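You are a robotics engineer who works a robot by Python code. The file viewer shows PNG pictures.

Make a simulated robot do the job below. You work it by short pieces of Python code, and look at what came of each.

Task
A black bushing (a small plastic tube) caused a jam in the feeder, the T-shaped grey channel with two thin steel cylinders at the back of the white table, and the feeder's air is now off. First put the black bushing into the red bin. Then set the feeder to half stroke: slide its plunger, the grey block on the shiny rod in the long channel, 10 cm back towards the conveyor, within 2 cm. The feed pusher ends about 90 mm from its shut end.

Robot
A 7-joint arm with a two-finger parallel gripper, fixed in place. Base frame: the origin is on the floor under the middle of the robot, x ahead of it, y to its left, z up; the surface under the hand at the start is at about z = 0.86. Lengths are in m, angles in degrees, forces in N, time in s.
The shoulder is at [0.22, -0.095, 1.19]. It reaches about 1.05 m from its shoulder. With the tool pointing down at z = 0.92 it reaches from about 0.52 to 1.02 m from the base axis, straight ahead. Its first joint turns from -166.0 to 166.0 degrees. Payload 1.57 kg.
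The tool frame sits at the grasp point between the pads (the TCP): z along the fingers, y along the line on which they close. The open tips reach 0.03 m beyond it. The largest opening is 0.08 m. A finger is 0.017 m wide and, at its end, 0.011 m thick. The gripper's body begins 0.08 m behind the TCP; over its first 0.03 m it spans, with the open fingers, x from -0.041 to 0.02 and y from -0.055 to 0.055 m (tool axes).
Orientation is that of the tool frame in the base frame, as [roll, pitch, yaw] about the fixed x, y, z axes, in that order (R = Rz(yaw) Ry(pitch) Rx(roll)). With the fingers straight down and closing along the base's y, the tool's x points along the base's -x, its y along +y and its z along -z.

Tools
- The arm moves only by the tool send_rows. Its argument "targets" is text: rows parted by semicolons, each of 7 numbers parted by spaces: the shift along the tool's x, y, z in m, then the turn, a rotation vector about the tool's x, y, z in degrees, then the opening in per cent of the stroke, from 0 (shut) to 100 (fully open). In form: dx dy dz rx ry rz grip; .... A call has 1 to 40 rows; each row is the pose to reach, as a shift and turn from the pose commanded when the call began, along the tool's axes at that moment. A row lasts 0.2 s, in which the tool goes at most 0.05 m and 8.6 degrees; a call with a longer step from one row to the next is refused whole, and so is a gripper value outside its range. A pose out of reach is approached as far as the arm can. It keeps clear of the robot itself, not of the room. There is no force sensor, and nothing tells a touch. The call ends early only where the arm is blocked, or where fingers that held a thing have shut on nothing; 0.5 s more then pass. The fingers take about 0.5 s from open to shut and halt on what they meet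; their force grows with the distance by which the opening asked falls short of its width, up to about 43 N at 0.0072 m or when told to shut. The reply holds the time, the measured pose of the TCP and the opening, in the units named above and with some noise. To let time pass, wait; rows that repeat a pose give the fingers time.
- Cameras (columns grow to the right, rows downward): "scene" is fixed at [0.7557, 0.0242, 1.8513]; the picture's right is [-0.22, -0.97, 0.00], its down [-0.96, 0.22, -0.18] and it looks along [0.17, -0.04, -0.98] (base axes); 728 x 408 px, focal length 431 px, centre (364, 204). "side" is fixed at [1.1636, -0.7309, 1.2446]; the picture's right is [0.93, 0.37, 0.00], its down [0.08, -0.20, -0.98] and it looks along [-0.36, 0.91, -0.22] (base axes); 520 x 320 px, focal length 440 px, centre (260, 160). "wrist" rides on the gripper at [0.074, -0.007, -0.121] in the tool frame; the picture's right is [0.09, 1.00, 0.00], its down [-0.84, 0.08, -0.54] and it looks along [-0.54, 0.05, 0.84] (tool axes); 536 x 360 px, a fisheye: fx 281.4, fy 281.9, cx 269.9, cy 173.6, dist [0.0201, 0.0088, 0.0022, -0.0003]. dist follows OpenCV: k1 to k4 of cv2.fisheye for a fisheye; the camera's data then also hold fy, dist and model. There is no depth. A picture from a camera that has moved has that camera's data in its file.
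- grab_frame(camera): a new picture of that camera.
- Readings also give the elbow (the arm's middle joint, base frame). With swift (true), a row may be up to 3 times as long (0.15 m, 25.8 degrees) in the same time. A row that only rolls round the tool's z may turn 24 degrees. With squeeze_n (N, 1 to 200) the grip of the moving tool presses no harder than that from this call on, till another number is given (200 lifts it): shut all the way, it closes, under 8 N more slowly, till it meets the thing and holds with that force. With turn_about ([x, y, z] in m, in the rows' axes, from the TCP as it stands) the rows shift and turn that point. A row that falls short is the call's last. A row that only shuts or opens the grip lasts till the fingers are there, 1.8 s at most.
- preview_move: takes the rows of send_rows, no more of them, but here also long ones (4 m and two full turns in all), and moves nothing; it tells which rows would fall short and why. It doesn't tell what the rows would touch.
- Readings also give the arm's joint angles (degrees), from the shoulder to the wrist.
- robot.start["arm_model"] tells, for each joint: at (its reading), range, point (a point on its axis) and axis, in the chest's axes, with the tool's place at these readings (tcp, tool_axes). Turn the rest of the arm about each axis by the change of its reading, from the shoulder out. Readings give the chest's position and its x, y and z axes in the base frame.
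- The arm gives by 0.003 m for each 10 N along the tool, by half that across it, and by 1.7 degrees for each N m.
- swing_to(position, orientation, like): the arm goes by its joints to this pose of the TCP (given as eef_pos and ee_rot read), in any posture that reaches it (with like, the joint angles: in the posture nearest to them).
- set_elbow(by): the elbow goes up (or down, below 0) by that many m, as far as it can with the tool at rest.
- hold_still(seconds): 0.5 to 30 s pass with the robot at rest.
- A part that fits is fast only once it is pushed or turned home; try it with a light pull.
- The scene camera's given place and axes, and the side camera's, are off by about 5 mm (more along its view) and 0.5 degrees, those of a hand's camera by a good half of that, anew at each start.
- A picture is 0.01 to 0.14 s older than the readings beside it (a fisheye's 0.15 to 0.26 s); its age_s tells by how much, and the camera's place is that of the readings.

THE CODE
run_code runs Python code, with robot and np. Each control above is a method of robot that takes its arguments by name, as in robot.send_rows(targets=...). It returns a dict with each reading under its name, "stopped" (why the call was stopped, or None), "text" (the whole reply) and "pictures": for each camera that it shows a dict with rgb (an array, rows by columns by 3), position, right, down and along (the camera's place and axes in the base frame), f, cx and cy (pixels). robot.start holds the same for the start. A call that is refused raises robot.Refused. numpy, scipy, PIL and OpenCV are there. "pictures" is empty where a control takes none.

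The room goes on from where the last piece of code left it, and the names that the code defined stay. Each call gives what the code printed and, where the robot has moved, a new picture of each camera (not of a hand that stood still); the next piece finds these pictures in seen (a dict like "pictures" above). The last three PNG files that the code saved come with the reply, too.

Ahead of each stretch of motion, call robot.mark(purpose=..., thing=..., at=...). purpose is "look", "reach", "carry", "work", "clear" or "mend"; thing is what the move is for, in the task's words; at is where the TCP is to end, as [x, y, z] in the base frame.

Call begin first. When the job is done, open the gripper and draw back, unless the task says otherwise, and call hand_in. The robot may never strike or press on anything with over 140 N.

Request:
begin()

```text
The code runs in /workdir/runs/start0.
time: 0.0
eef_pos: [0.6165, 0.098, 1.2468]
ee_rot: [179.9, -0.1, -179.9]
width: 0.08
joint angles: [-24.4, 5.4, 1.8, 112.7, -20.5, 72.9, 6.0]
elbow: [0.2933, -0.0562, 1.6168]
chest position: [0.2206, 0.0, 1.1895]
chest axes: [[1.0, -0.0002, -0.0008], [0.0002, 1.0, 0.0002], [0.0008, -0.0002, 1.0]]
at 0 s; pictures: scene, wrist, side
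```

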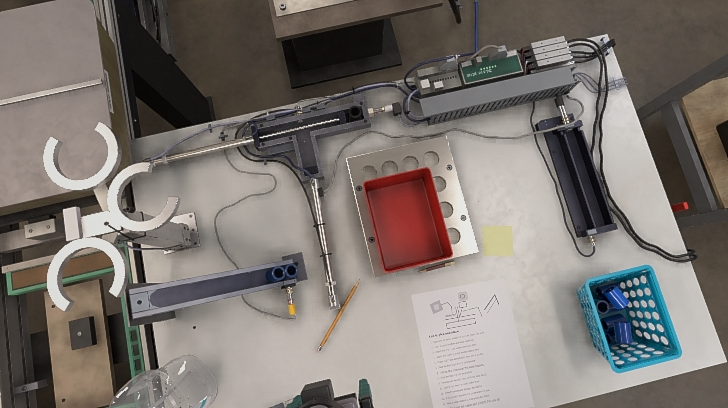

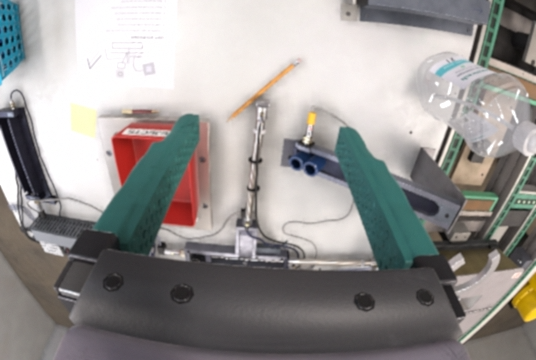

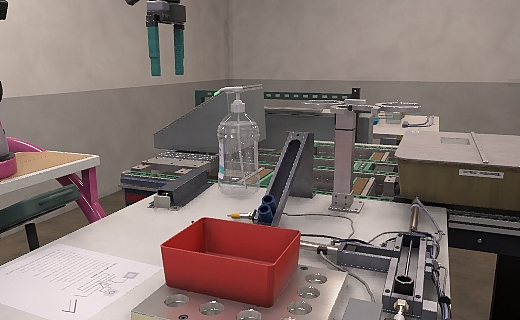

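```python
from PIL import Image
import cv2, json
S=robot.start
print(S.keys()); print(S['text'])
print(S['arm_model'])
for k,p in S['pictures'].items():
    print(k,{a:(b if a!='rgb' else b.shape) for a,b in p.items()})
def crop(p,x0,y0,x1,y1,s,name):
    im=Image.fromarray(np.asarray(p['rgb']).astype(np.uint8)).crop((x0,y0,x1,y1)).resize(((x1-x0)*s,(y1-y0)*s),Image.BICUBIC); im.save(name)
crop(S['pictures']['scene'],220,70,420,200,6,'a.png')
crop(S['pictures']['side'],320,190,480,320,6,'b.png')
crop(S['pictures']['wrist'],150,180,350,290,6,'c.png')
```

```text
dict_keys(['stopped', 'text', 'time', 'eef_pos', 'ee_rot', 'width', 'joint angles', 'elbow', 'chest position', 'chest axes', 'pictures', 'arm_model'])
time: 0.0
eef_pos: [0.6165, 0.098, 1.2468]
ee_rot: [179.9, -0.1, -179.9]
width: 0.08
joint angles: [-24.4, 5.4, 1.8, 112.7, -20.5, 72.9, 6.0]
elbow: [0.2933, -0.0562, 1.6168]
chest position: [0.2206, 0.0, 1.1895]
chest axes: [[1.0, -0.0002, -0.0008], [0.0002, 1.0, 0.0002], [0.0008, -0.0002, 1.0]]
{'at': [-24.36, 5.39, 1.79, 112.71, -20.45, 72.89, 5.96], 'range': [[-164.0, 164.0], [-84.0, 118.0], [-147.0, 147.0], [2.0, 147.0], [-164.0, 164.0], [-164.0, 164.0], [-172.0, 172.0]], 'point': [[-0.0009, -0.0948, -0.1493], [-0.001, -0.0947, 0.0007], [0.01, -0.0896, 0.1305], [0.072, -0.06, 0.4296], [0.1869, -0.0036, 0.4074], [0.3943, 0.0985, 0.2841], [0.3944, 0.0985, 0.2141]], 'axis': [[0.0008, -0.0002, -1.0], [-0.4124, 0.911, -0.0006], [0.0847, 0.0389, 0.9956], [-0.4405, 0.8977, 0.0023], [0.7917, 0.3897, -0.4704], [-0.0895, 0.8612, -0.5004], [0.0006, -0.0002, -1.0]], 'slides': [False, False, False, False, False, False, False], 'tcp': [0.3945, 0.0985, 0.0591], 'tool_axes': [[-1.0, 0.0002, -0.0006], [0.0002, 1.0, -0.0002], [0.0006, -0.0002, -1.0]]}
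scene {'position': array([0.7557, 0.0242, 1.8513]), 'right': array([-0.2241, -0.9746,  0.    ]), 'down': array([-0.9591,  0.2205, -0.1775]), 'along': array([ 0.173 , -0.0398, -0.9841]), 'f': 431.2, 'cx': 364.0, 'cy': 204.0, 'age_s': 0.045, 'rgb': (408, 728, 3)}
wrist {'position': array([0.5441, 0.09  , 1.3693]), 'right': array([-0.0901,  0.996 , -0.001 ]), 'down': array([0.8367, 0.0761, 0.5423]), 'along': array([ 0.5401,  0.0481, -0.8401]), 'f': 281.4, 'cx': 269.9, 'cy': 173.6, 'fy': 281.9, 'dist': array([ 0.0201,  0.0088,  0.0022, -0.0003]), 'model': 'fisheye', 'age_s': 0.205, 'rgb': (360, 536, 3)}
side {'position': array([ 1.1636, -0.7309,  1.2446]), 'right': array([0.93  , 0.3677, 0.    ]), 'down': array([ 0.0806, -0.2038, -0.9757]), 'along': array([-0.3587,  0.9074, -0.2191]), 'f': 439.6, 'cx': 260.0, 'cy': 160.0, 'age_s': 0.028, 'rgb': (320, 520, 3)}
at 0 s; pictures: a.png, b.png, c.png
```

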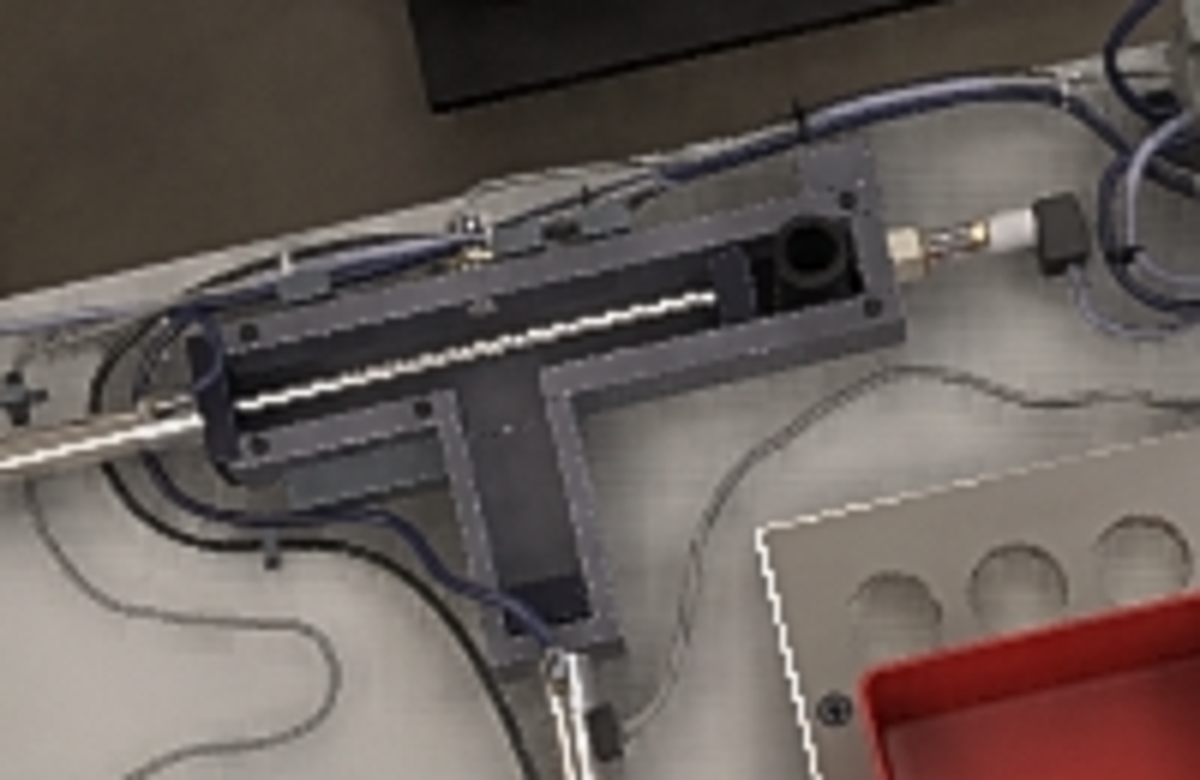

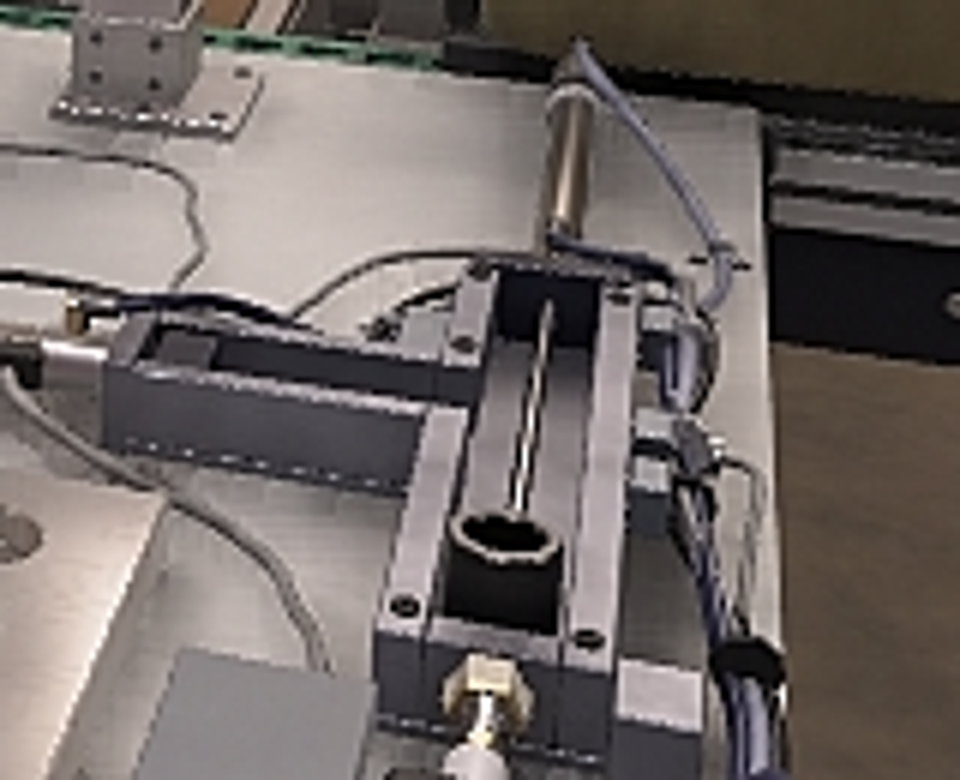

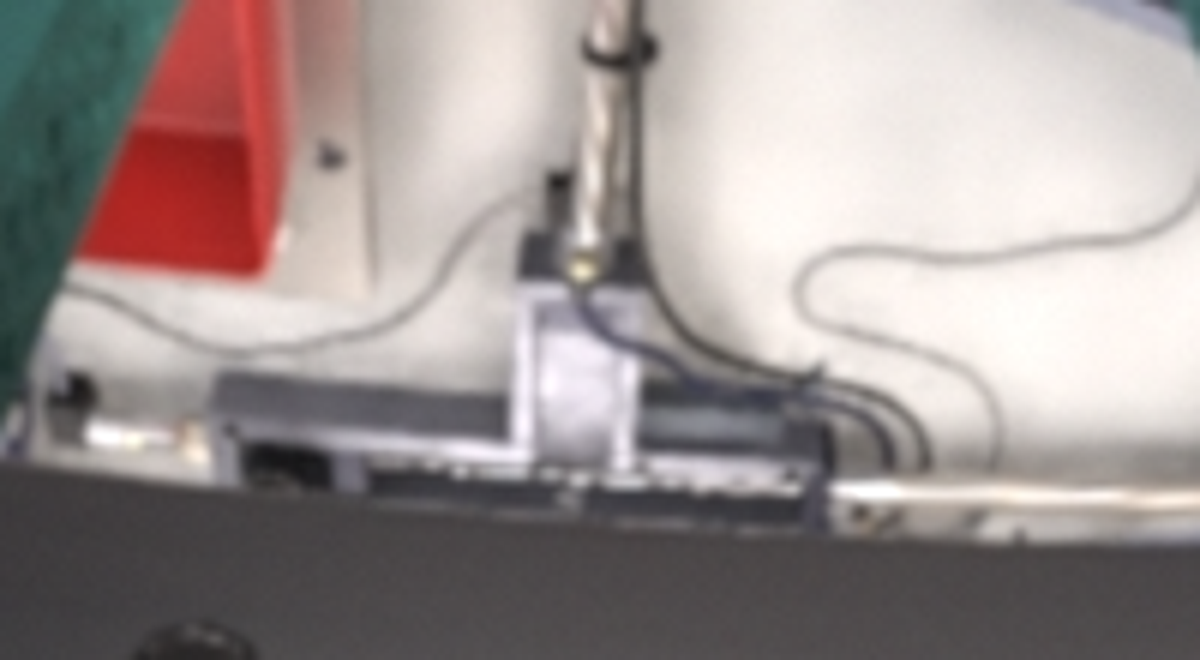

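```python
def avg(cam,n=8):
    fr=[robot.grab_frame(camera=cam)['pictures'][cam] for _ in range(n)]
    p=dict(fr[-1]); p['rgb']=np.mean([np.asarray(f['rgb'],float) for f in fr],0); return p
P0={c:avg(c) for c in ['scene','side','wrist']}
def crop(p,x0,y0,x1,y1,s,name,gamma=1.0,grid=10):
    a=np.asarray(p['rgb'],float)[y0:y1,x0:x1]/255
    a=(np.clip(a,0,1)**gamma*255).astype(np.uint8)
    a=cv2.resize(a,None,fx=s,fy=s,interpolation=cv2.INTER_CUBIC)
    if grid:
        for x in range((x0//grid+1)*grid,x1,grid):
            X=int((x-x0+.5)*s); cv2.line(a,(X,0),(X,8),(255,255,0),1); cv2.putText(a,str(x),(X-12,20),0,.4,(255,255,0),1)
        for y in range((y0//grid+1)*grid,y1,grid):
            Y=int((y-y0+.5)*s); cv2.line(a,(0,Y),(8,Y),(255,255,0),1); cv2.putText(a,str(y),(10,Y+4),0,.4,(255,255,0),1)
    Image.fromarray(a).save(name)
crop(P0['scene'],320,85,400,140,14,'a.png',.6)
crop(P0['side'],370,255,440,320,14,'b.png',.6)
crop(P0['scene'],240,100,320,155,14,'c.png',.6)
```

```text
at 0 s; pictures: a.png, b.png, c.png
```

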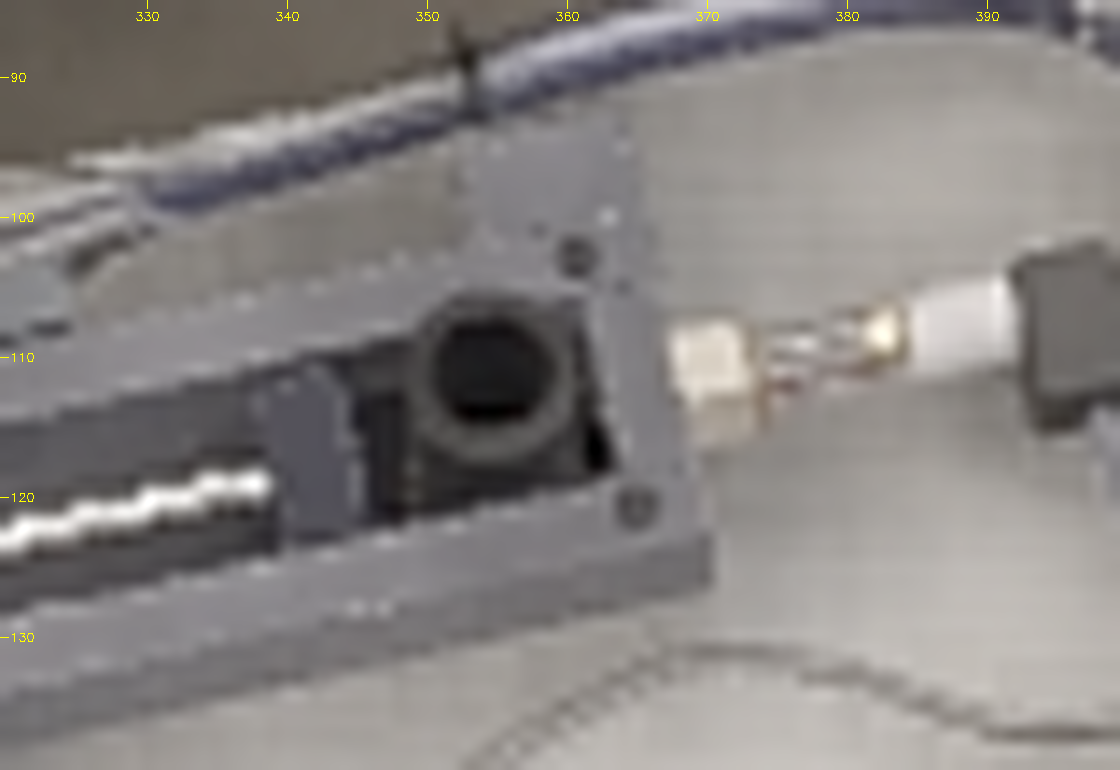

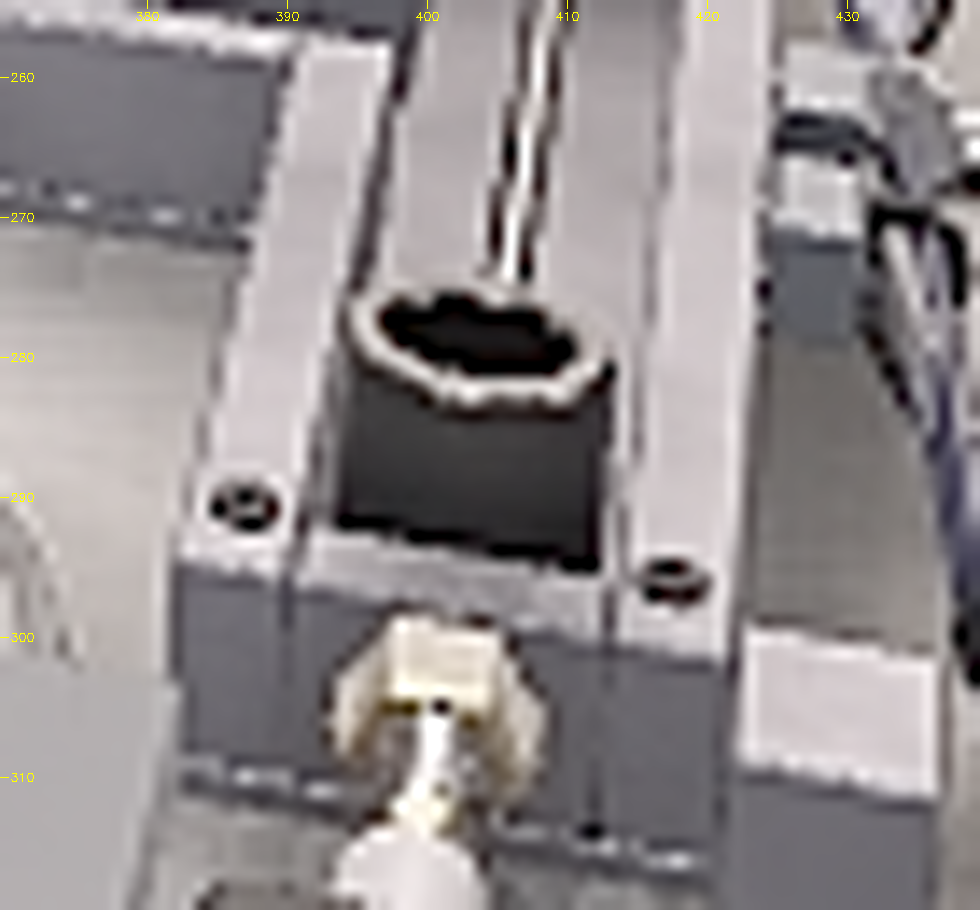

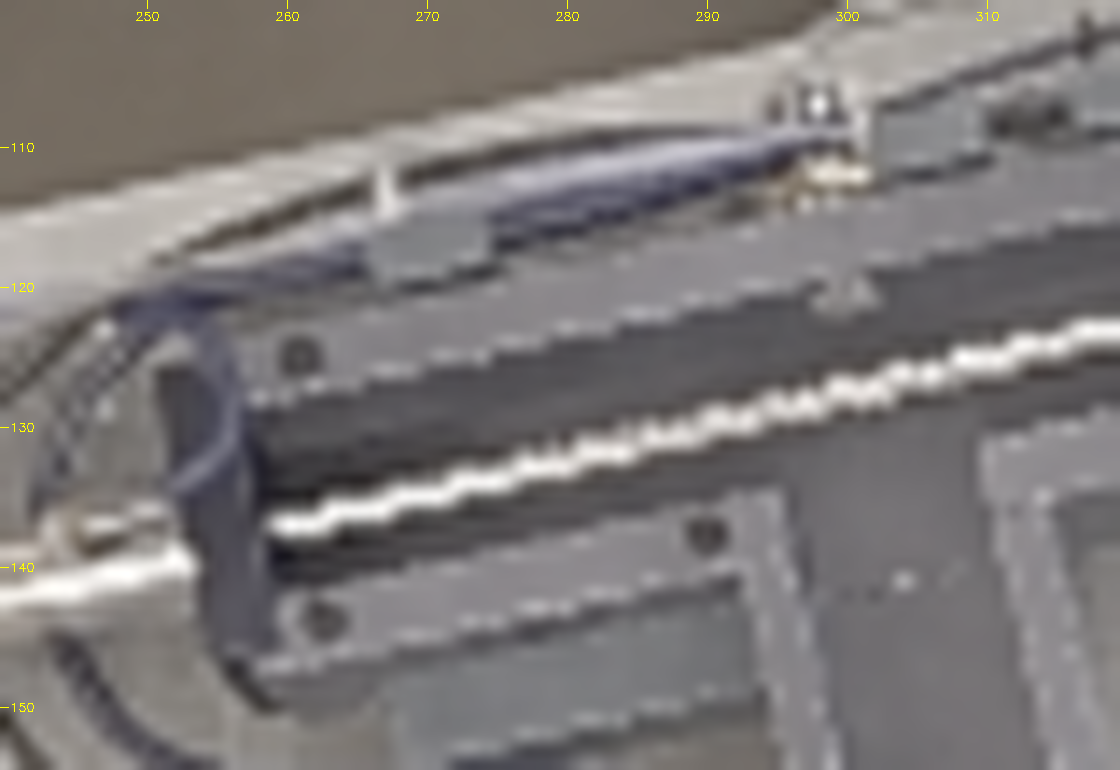

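```python
def ray(p,u,v):
    if p.get('model')=='fisheye':
        K=np.array([[p['f'],0,p['cx']],[0,p['fy'],p['cy']],[0,0,1]])
        x,y=cv2.fisheye.undistortPoints(np.array([[[u,v]]],float),K,np.array(p['dist']))[0,0]
    else: x=(u-p['cx'])/p['f']; y=(v-p['cy'])/p['f']
    d=x*np.array(p['right'])+y*np.array(p['down'])+np.array(p['along']); return np.array(p['position']),d/np.linalg.norm(d)
def proj(p,X):
    d=np.array(X)-p['position']; c=np.array([d@p['right'],d@p['down'],d@p['along']])
    if p.get('model')=='fisheye':
        r=np.hypot(c[0],c[1]); t=np.arctan2(r,c[2]); k=p['dist']; td=t*(1+k[0]*t**2+k[1]*t**4+k[2]*t**6+k[3]*t**8)
        return np.array([p['cx']+p['f']*td*c[0]/r,p['cy']+p['fy']*td*c[1]/r])
    return np.array([p['cx']+p['f']*c[0]/c[2],p['cy']+p['f']*c[1]/c[2]])
def tri(*obs):
    A=np.zeros((3,3));b=np.zeros(3);rs=[ray(*o) for o in obs]
    for o,d in rs:
        M=np.eye(3)-np.outer(d,d);A+=M;b+=M@o
    X=np.linalg.solve(A,b); return X.round(4),[round(float(np.linalg.norm(np.cross(X-o,d))),4) for o,d in rs]
def onz(p,u,v,z):
    o,d=ray(p,u,v); return (o+d*(z-o[2])/d[2]).round(4)
sc,sd,wr=P0['scene'],P0['side'],P0['wrist']
print('bush',tri((sc,354.6,111.2),(sd,403.7,278.6)))
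print('screw far end',tri((sc,360.7,102.9),(sd,417.6,296)))
print('screw near end',tri((sc,364.9,120.7),(sd,387,290.7)))
print('screw far start',tri((sc,260.9,125),(sd,320+620/6-.5,190+297/6-.5)))
print('screw near start',tri((sc,262.6,143.8),(sd,320+481/6-.5,190+270/6-.5)))
print('screw mid',tri((sc,290,137.7),(sd,320+462/6-.5,190+344/6-.5)))
crop(sc,340,130,490,290,6,'a.png',.8)
crop(sd,130,200,350,320,5,'b.png',.8)
crop(sd,320,200,450,275,9,'c.png',.7)
```

```text
bush (array([ 1.1406, -0.042 ,  0.9031]), [0.0003, 0.0003])
screw far end (array([ 1.1638, -0.0618,  0.8877]), [0.0004, 0.0004])
screw near end (array([ 1.118 , -0.0617,  0.8874]), [0.0008, 0.0008])
screw far start (array([1.1634, 0.179 , 0.888 ]), [0.0004, 0.0004])
screw near start (array([1.1171, 0.1835, 0.8891]), [0.0007, 0.0007])
screw mid (array([1.1169, 0.1184, 0.8882]), [0.0001, 0.0001])
at 0 s; pictures: a.png, b.png, c.png
```

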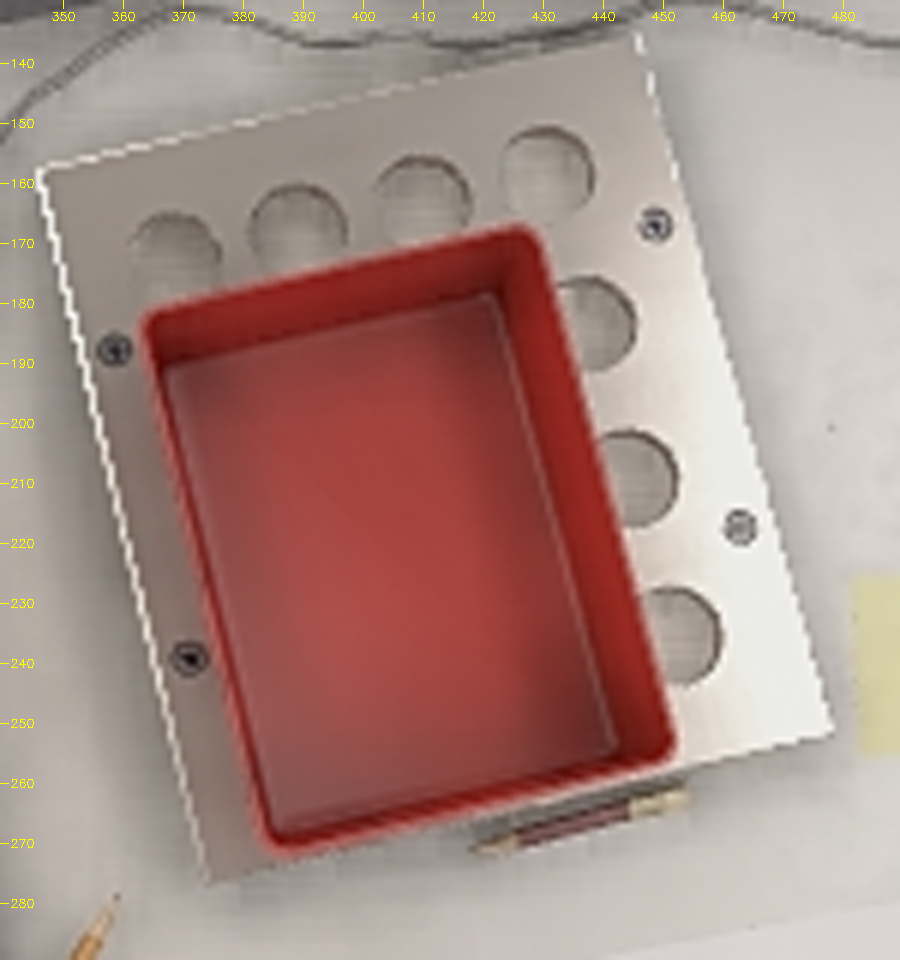

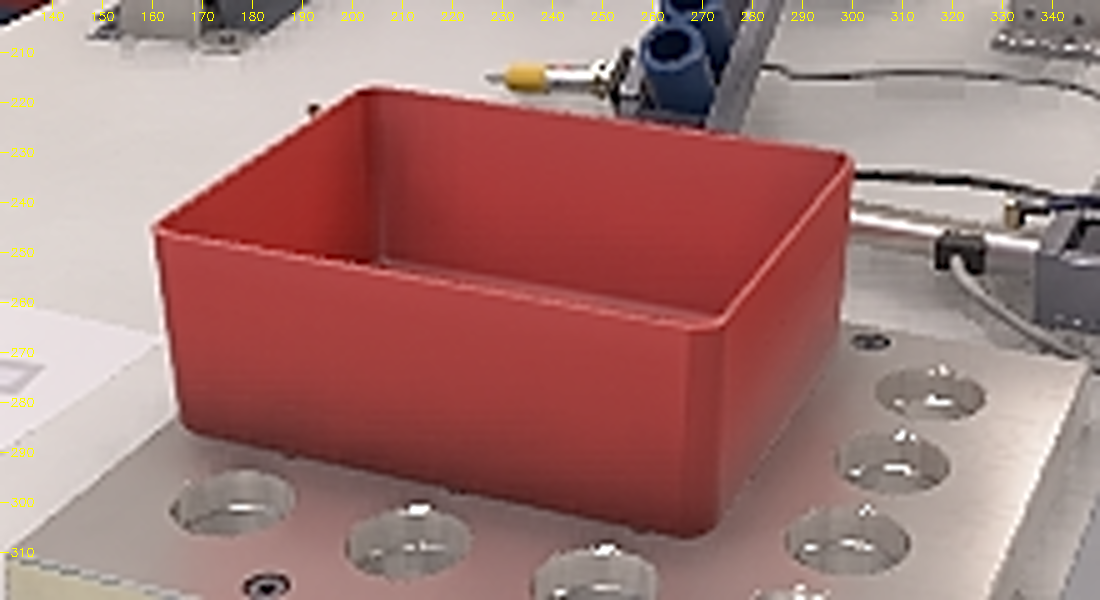

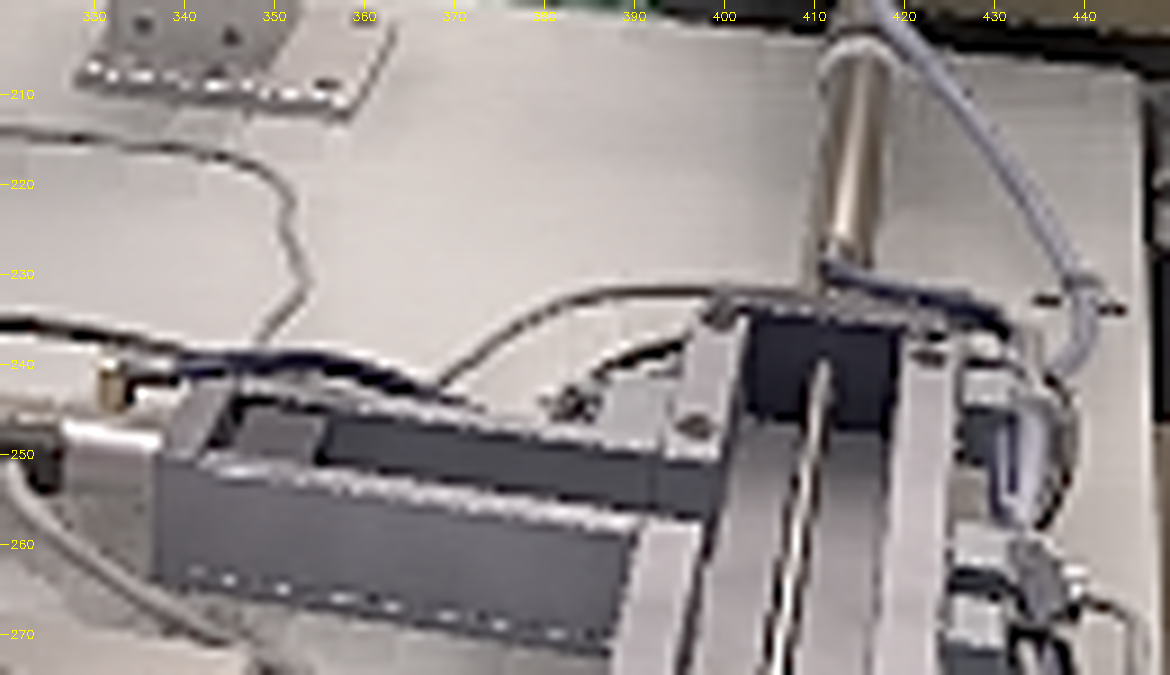

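```python
print('bin',tri((sc,363.5,182),(sd,299.5,231)),tri((sc,428.5,167.5),(sd,273,264.5)),tri((sc,451,256),(sd,160.5,245.5)),tri((sc,385,271),(sd,203,217)))
print('plate screws',tri((sc,358.5,188),(sd,303.5,268)),tri((sc,462.7,217.2),(sd,183,316.7)))
print('bin floor', tri((sc,386,267),(sd,206,251)))
for n,uv in dict(pl_a=(338.2,112),pl_b=(343.3,110.7),pl_c=(345.8,122),pl_d=(340,123.3),end_in1=(361,105.8),end_in2=(363.6,118),end_out1=(366.5,102),end_out2=(370.4,122),start_in=(258,134),inner_far=(330,112.8),inner_near=(330,126.0),rodend=(338.6,118.9),rodstart=(259,137)).items():
    print(n,onz(sc,*uv,.888),onz(sc,*uv,.875))
print('side: wall bottom',[ (lambda o,d:(o+d*(-0.070-o[1])/d[1]).round(4))(*ray(sd,*uv)) for uv in [(381.7,294.5),(421.5,301.5),(382,311),(420,318),(390.3,296),(413.3,300)]])
print('side: start wall',[ (lambda o,d:(o+d*(0.19-o[1])/d[1]).round(4))(*ray(sd,*uv)) for uv in [(402.5,234),(419.5,236),(402.5,245.5),(418.5,247.5),(411,240)]])
print('side: bush',[ (lambda o,d:(o+d*(-0.042-o[1])/d[1]).round(4))(*ray(sd,*uv)) for uv in [(394,278),(413.5,280.5),(393.3,291),(412.3,294)]])
from scipy.spatial.transform import Rotation as Rot
def Rof(e): return Rot.from_euler('xyz',e,degrees=True).as_matrix()
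print(Rof(S['ee_rot']).round(3))
```

```text
bin (array([ 0.9599, -0.0222,  0.9508]), [0.001, 0.001]) (array([ 0.9607, -0.1654,  0.9514]), [0.0001, 0.0001]) (array([ 0.7656, -0.1646,  0.9497]), [0.0012, 0.0012]) (array([ 0.7665, -0.0234,  0.9513]), [0.0009, 0.0009])
plate screws (array([ 0.9658, -0.0116,  0.8757]), [0.0009, 0.0009]) (array([ 0.845 , -0.2293,  0.8761]), [0.002, 0.002])
bin floor (array([ 0.7753, -0.0311,  0.8855]), [0.001, 0.001])
pl_a [ 1.1538 -0.0048  0.888 ] [ 1.1592 -0.0052  0.875 ]
pl_b [ 1.1543 -0.0173  0.888 ] [ 1.1596 -0.0178  0.875 ]
pl_c [ 1.1255 -0.0169  0.888 ] [ 1.1305 -0.0175  0.875 ]
pl_d [ 1.1254 -0.003   0.888 ] [ 1.1304 -0.0033  0.875 ]
end_in1 [ 1.1569 -0.0608  0.888 ] [ 1.1623 -0.0619  0.875 ]
end_in2 [ 1.1258 -0.0599  0.888 ] [ 1.1308 -0.0611  0.875 ]
end_out1 [ 1.1632 -0.0756  0.888 ] [ 1.1687 -0.077   0.875 ]
end_out2 [ 1.1126 -0.0733  0.888 ] [ 1.1174 -0.0746  0.875 ]
start_in [1.1427 0.1896 0.888 ] [1.1479 0.1918 0.875 ]
inner_far [1.1562 0.0144 0.888 ] [1.1616 0.0143 0.875 ]
inner_near [1.1242 0.0213 0.888 ] [1.1292 0.0213 0.875 ]
rodend [ 1.1368 -0.0021  0.888 ] [ 1.142  -0.0025  0.875 ]
rodstart [1.135  0.1886 0.888 ] [1.1401 0.1908 0.875 ]
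side: wall bottom [array([ 1.1101, -0.07  ,  0.8833]), array([ 1.1696, -0.07  ,  0.8839]), array([ 1.1123, -0.07  ,  0.8547]), array([ 1.1696, -0.07  ,  0.8556]), array([ 1.1233, -0.07  ,  0.8834]), array([ 1.1577, -0.07  ,  0.8839])]
side: start wall [array([1.1231, 0.19  , 0.8888]), array([1.1569, 0.19  , 0.8895]), array([1.1248, 0.19  , 0.8631]), array([1.1568, 0.19  , 0.8638]), array([1.1409, 0.19  , 0.8781])]
side: bush [array([ 1.1253, -0.042 ,  0.9011]), array([ 1.1553, -0.042 ,  0.9025]), array([ 1.1257, -0.042 ,  0.878 ]), array([ 1.1551, -0.042 ,  0.8788])]
[[-1.    -0.002 -0.002]
 [-0.002  1.     0.002]
 [ 0.002  0.002 -1.   ]]
at 0 s; pictures: none, as the robot has not moved
```

```python
crop(sd,100,0,210,90,10,'a.png',.7)
crop(wr,0,0,536,360,2,'b.png',1,grid=50)
def Rlean(th,flip=False,az=0):
    t=np.radians(th); z=np.array([np.sin(t),0,-np.cos(t)]); y=np.array([0,-1.,0]) if flip else np.array([0,1.,0]); x=np.cross(y,z)
    return Rot.from_euler('z',az,degrees=True).as_matrix()@np.stack([x,y,z],1)
cur_p=np.array(S['eef_pos']); cur_R=Rof(S['ee_rot'])
def row(p,R,g,p0=None,R0=None):
    p0=cur_p if p0 is None else p0; R0=cur_R if R0 is None else R0
    d=R0.T@(np.array(p)-p0); r=Rot.from_matrix(R0.T@R).as_rotvec(degrees=True)
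    return ' '.join(f'{v:.5f}' for v in d)+' '+' '.join(f'{v:.3f}' for v in r)+f' {g:.1f}'
for flip in (False,True):
  for th in (25,30,35,40):
    R=Rlean(th,flip)
    tip=[np.array([1.14,-0.042,0.96]),np.array([1.14,-0.042,0.893]),np.array([1.143,-0.04,0.876]),np.array([1.143,0.072,0.876])]
    r=robot.preview_move(targets=';'.join(row(t-0.03*R[:,2],R,60) for t in tip))
    print(flip,th,r['text'])
```

```text
False 25 would fall short: row 4 (row 4: the arm is stretched; short by 0.062 m and 0.0 degrees; no clear posture reaches the last pose from here; it does with the tool turned by [0.0, -30.0, 0.0] degrees about the base axes)
False 30 every row is in reach
False 35 every row is in reach
False 40 every row is in reach
True 25 would fall short: row 1, 2, 3, 4 (row 1: joint 7 at its end (1 is at the shoulder); short by 0.008 m and 3.0 degrees; no clear posture reaches the last pose from here; it does with the tool turned by [0.0, -30.0, 0.0] degrees about the base axes)
True 30 every row is in reach
True 35 every row is in reach
True 40 every row is in reach
at 0 s; pictures: scene, wrist, side, a.png, b.png
```

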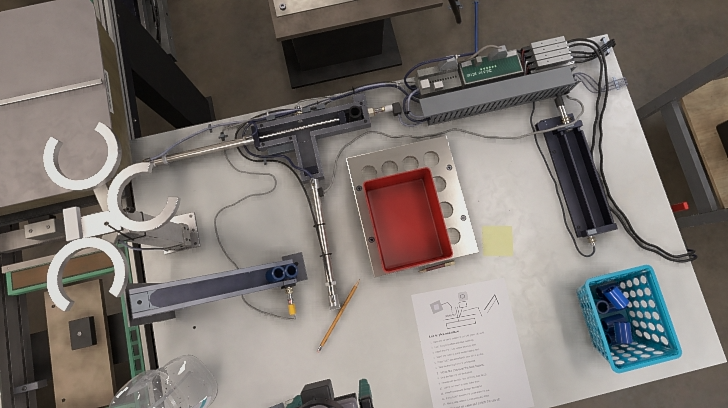

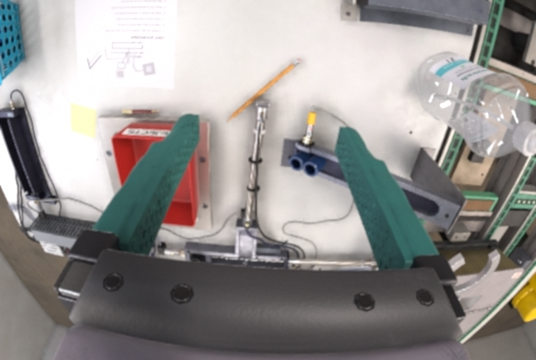

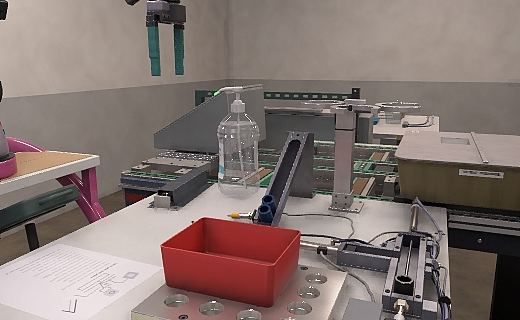

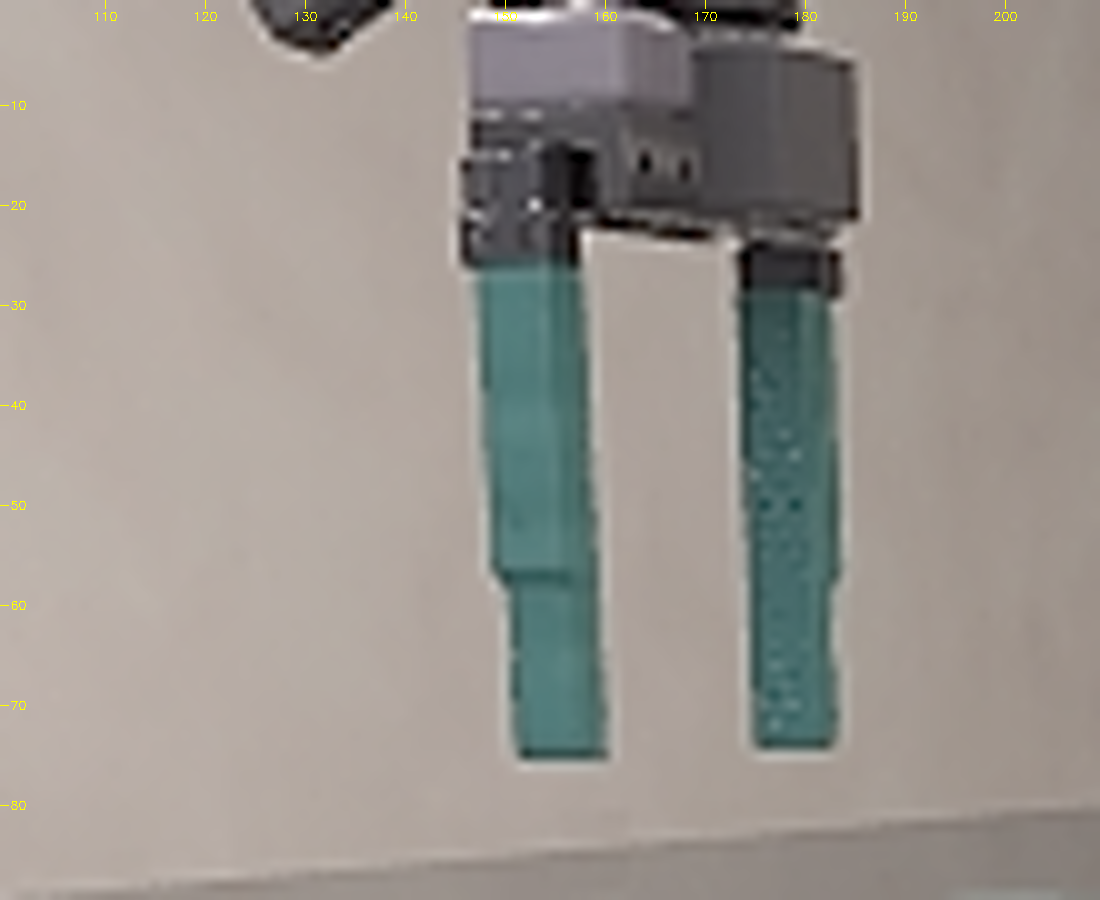

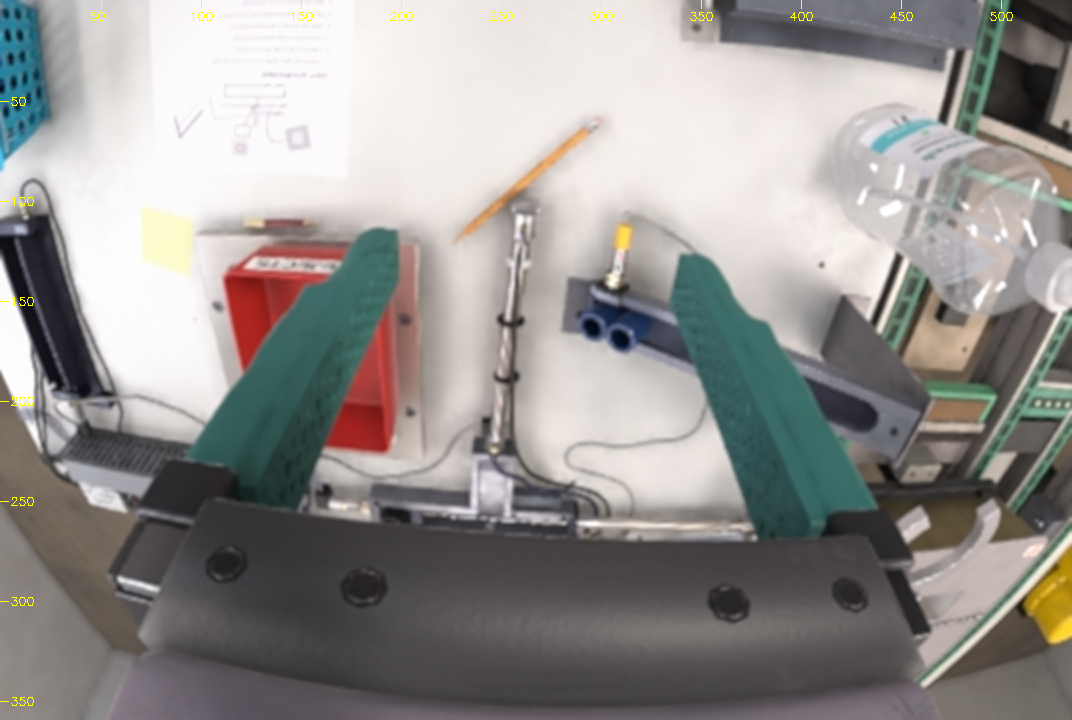

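```python
from scipy.spatial.transform import Slerp
cur_g=100.
def prof(n):
    t=np.arange(1,n+1)/n; return t*t*(3-2*t)
def bez(pts,s):
    pts=[np.array(p,float) for p in pts]
    while len(pts)>1: pts=[(1-s)*a+s*b for a,b in zip(pts,pts[1:])]
    return pts[0]
def plan(ctrl,R,g,n):
    dense=np.array([bez([cur_p]+list(ctrl),s) for s in np.linspace(0,1,400)])
    L=np.r_[0,np.cumsum(np.linalg.norm(np.diff(dense,axis=0),axis=1))]+np.linspace(0,1e-9,400)
    sl=Slerp([0,1],Rot.from_matrix([cur_R,R])); out=[]
    for s in prof(n):
        p=np.array([np.interp(s*L[-1],L,dense[:,i]) for i in range(3)])
        out.append((p,sl(s).as_matrix(),cur_g+(g-cur_g)*s))
    return out
def send(rows,**kw):
    global cur_p,cur_R,cur_g,last
    last=robot.send_rows(targets=';'.join(row(*r) for r in rows),**kw)
    cur_p,cur_R,cur_g=np.array(rows[-1][0]),rows[-1][1],rows[-1][2]
    print(last['text']); print('stopped',last['stopped'],'err',(np.array(last['eef_pos'])-cur_p).round(4),Rot.from_matrix(Rof(last['ee_rot'])@cur_R.T).as_rotvec(degrees=True).round(2))
    return last
def prev(rows): print(robot.preview_move(targets=';'.join(row(*r) for r in rows))['text'])
for s in (-1,1): print('tip',proj(sd,cur_p+cur_R@[0,s*0.0455,0.03]),proj(wr,cur_p+cur_R@[0.0085,s*0.04,0.03]),proj(wr,cur_p+cur_R@[-0.0085,s*0.04,0.03]))
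RG=Rlean(31)
def tcp(tip,R=RG): return np.array(tip)-0.03*R[:,2]
hov=tcp([1.135,-0.042,0.945])
rows=plan([[0.95,-0.02,1.2],hov],RG,65,22)
prev(rows)
robot.mark(purpose='reach',thing='black bushing',at=[float(v) for v in tcp([1.145,-0.042,0.894])])
send(rows)
P1={c:avg(c,6) for c in ['scene','side','wrist']}
crop(P1['side'],260,130,460,320,5,'a.png',.7)
crop(P1['wrist'],150,20,400,200,5,'b.png',.8)
```

```text
tip [153.76287538  75.01137799] [206.31678495 119.69906127] [206.79078073 145.23341103]
tip [177.27976385  73.79954578] [340.11566683 130.92046014] [334.61841112 155.42049731]
every row is in reach
time: 5.5
eef_pos: [1.1182, -0.0432, 0.9736]
ee_rot: [-179.8, 30.9, 180.0]
width: 0.0529
joint angles: [-4.5, 69.5, -1.6, 47.2, -11.3, 37.7, -4.2]
elbow: [0.6381, -0.0625, 1.3056]
joints allow a turn about the tool's z of: [210.0, -190.0]
chest position: [0.2211, -0.0002, 1.1894]
chest axes: [[1.0, 0.0, -0.0013], [0.0, 1.0, 0.0004], [0.0013, -0.0004, 1.0]]
stopped None err [-0.0013 -0.0012  0.0029] [-0.17  0.1  -0.1 ]
at 6 s; pictures: scene, wrist, side, a.png, b.png
```

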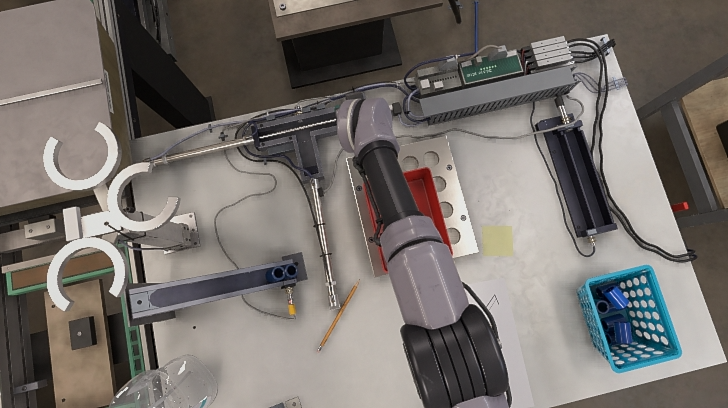

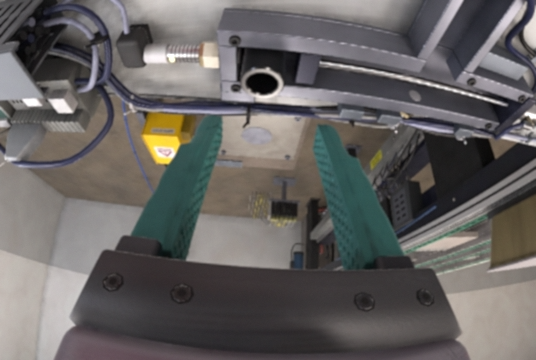

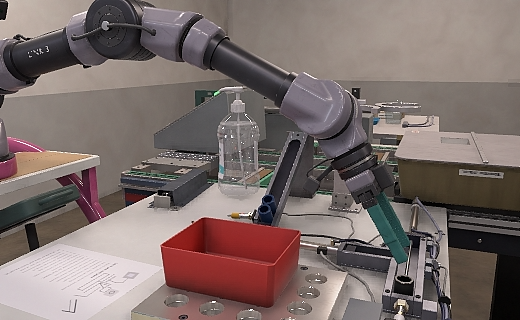

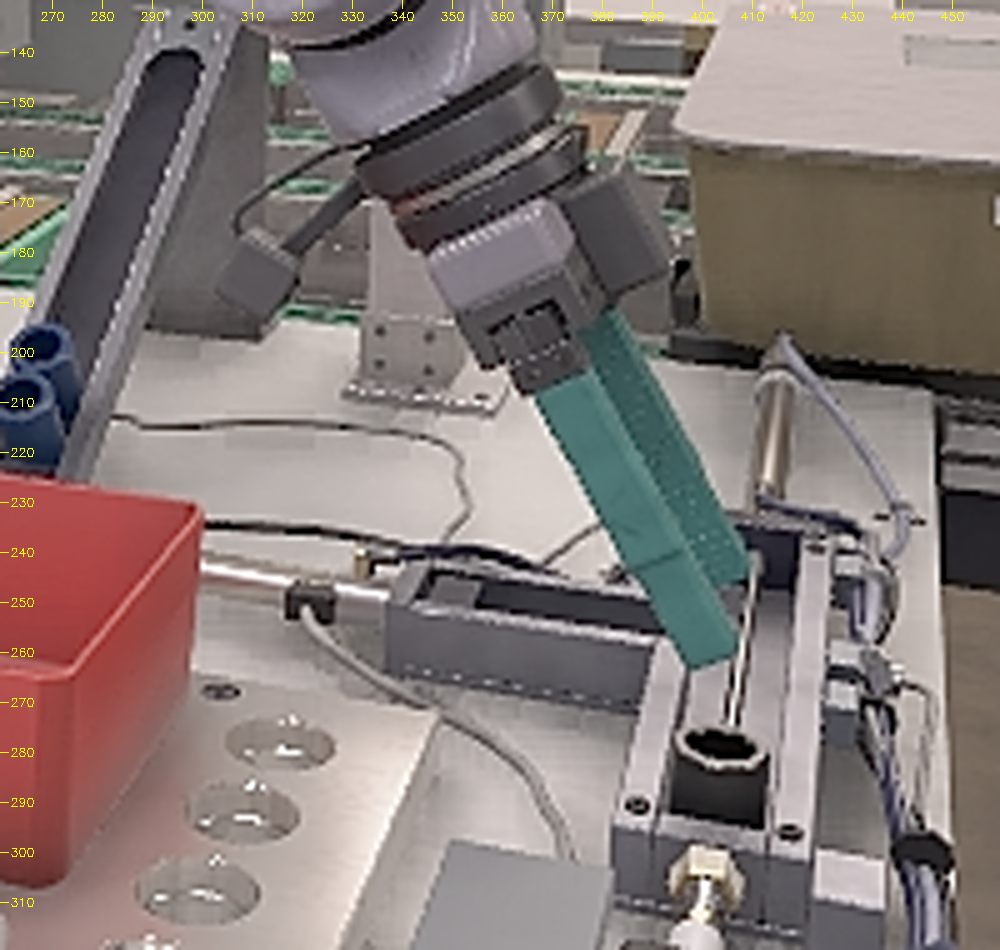

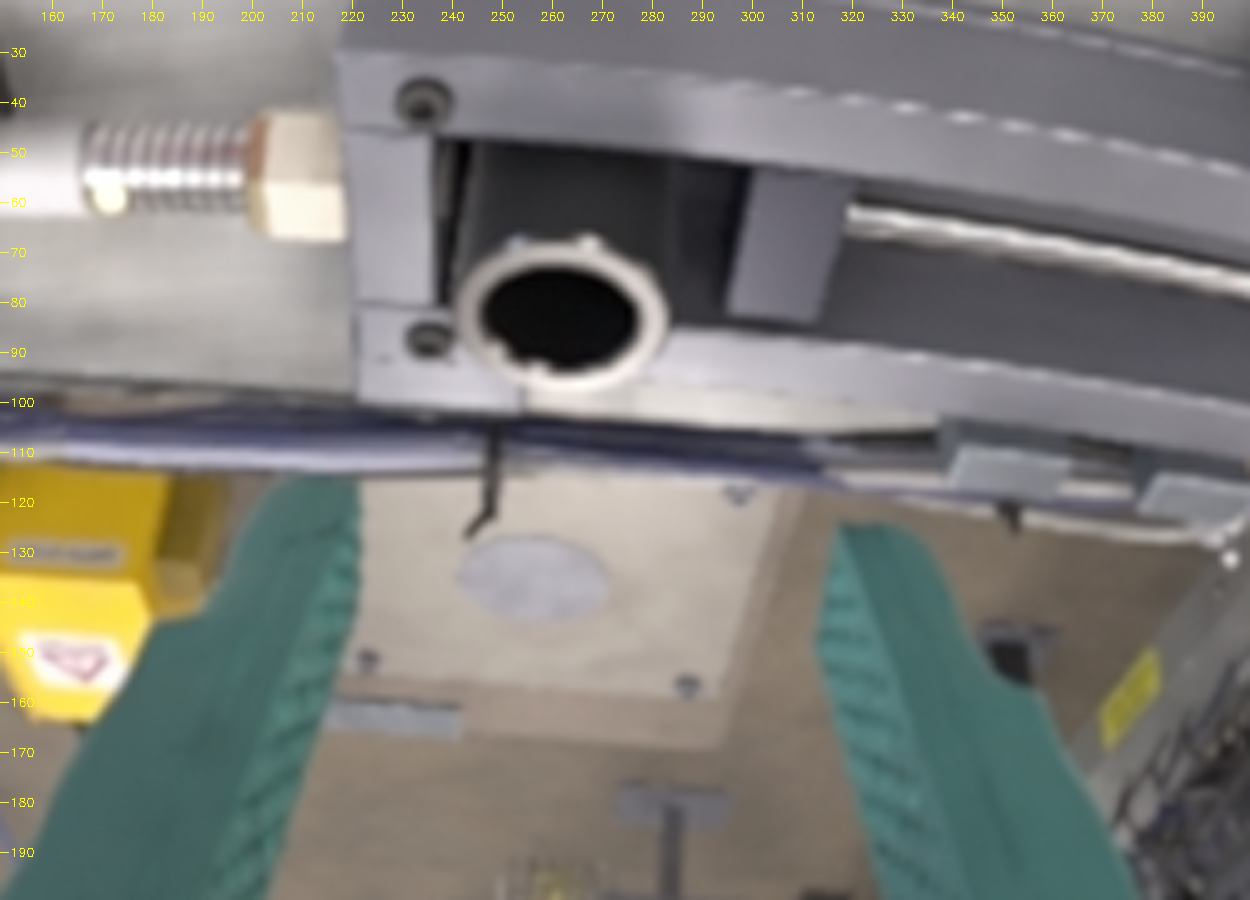

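```python
rs=[robot.grab_frame(camera='wrist') for _ in range(6)]
print(rs[0].keys()); print(rs[0]['text'])
w1=P1['wrist']; s1=P1['side']
print({k:w1[k] for k in ('position','right','down','along')})
crop(s1,380,225,430,305,12,'a.png',.7)
crop(w1,190,20,350,160,7,'b.png',.7)
crop(w1,330,0,536,150,6,'c.png',.7)
pm=np.array(last['eef_pos']);Rm=Rof(last['ee_rot'])
for y in (-0.0375,-0.0265,0.0265):
    print(y,[proj(s1,pm+Rm@[x,y,0.03]).round(1) for x in (0.0085,-0.0085)],[proj(w1,pm+Rm@[x,y,0.03]).round(1) for x in (0.0085,-0.0085)])
print('bush',tri((sc,354.6,111.2),(sd,403.7,278.6),(w1,261.7,83)),proj(w1,[1.1406,-0.042,0.9031]))
print(proj(w1,[1.1638,-0.0618,0.8877]),proj(w1,[1.118,-0.0617,0.8874]))
o,d=ray(s1,312.5,193); print('cam low',o+d*(-0.063-o[1])/d[1]); o,d=ray(s1,303,187); print('cam back',o+d*(-0.063-o[1])/d[1])
```

```text
dict_keys(['stopped', 'text', 'taken', 'pictures'])
taken
{'position': array([ 0.9935, -0.0509,  1.0407]), 'right': array([-0.0789,  0.9956, -0.0502]), 'down': array([0.4389, 0.08  , 0.895 ]), 'along': array([ 0.8951,  0.0486, -0.4433])}
-0.0375 [array([394.2, 263.9]), array([404.7, 260.1])] [array([209.4, 120.5]), array([209.6, 146.1])]
-0.0265 [array([394.9, 260.9]), array([405.2, 257.2])] [array([228. , 121.7]), array([227.3, 147.4])]
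0.0265 [array([397.8, 247.8]), array([407.4, 244.2])] [array([317.8, 129.5]), array([313.1, 154.5])]
bush (array([ 1.1394, -0.0466,  0.9024]), [0.0049, 0.0027, 0.0069]) [275.80263365  91.37401456]
[249.18821837  94.81596105] [250.88748767  50.23488608]
cam low [ 0.99121692 -0.063       1.03599569]
cam back [ 0.97505065 -0.063       1.04439355]
at 6 s; pictures: a.png, b.png, c.png
```

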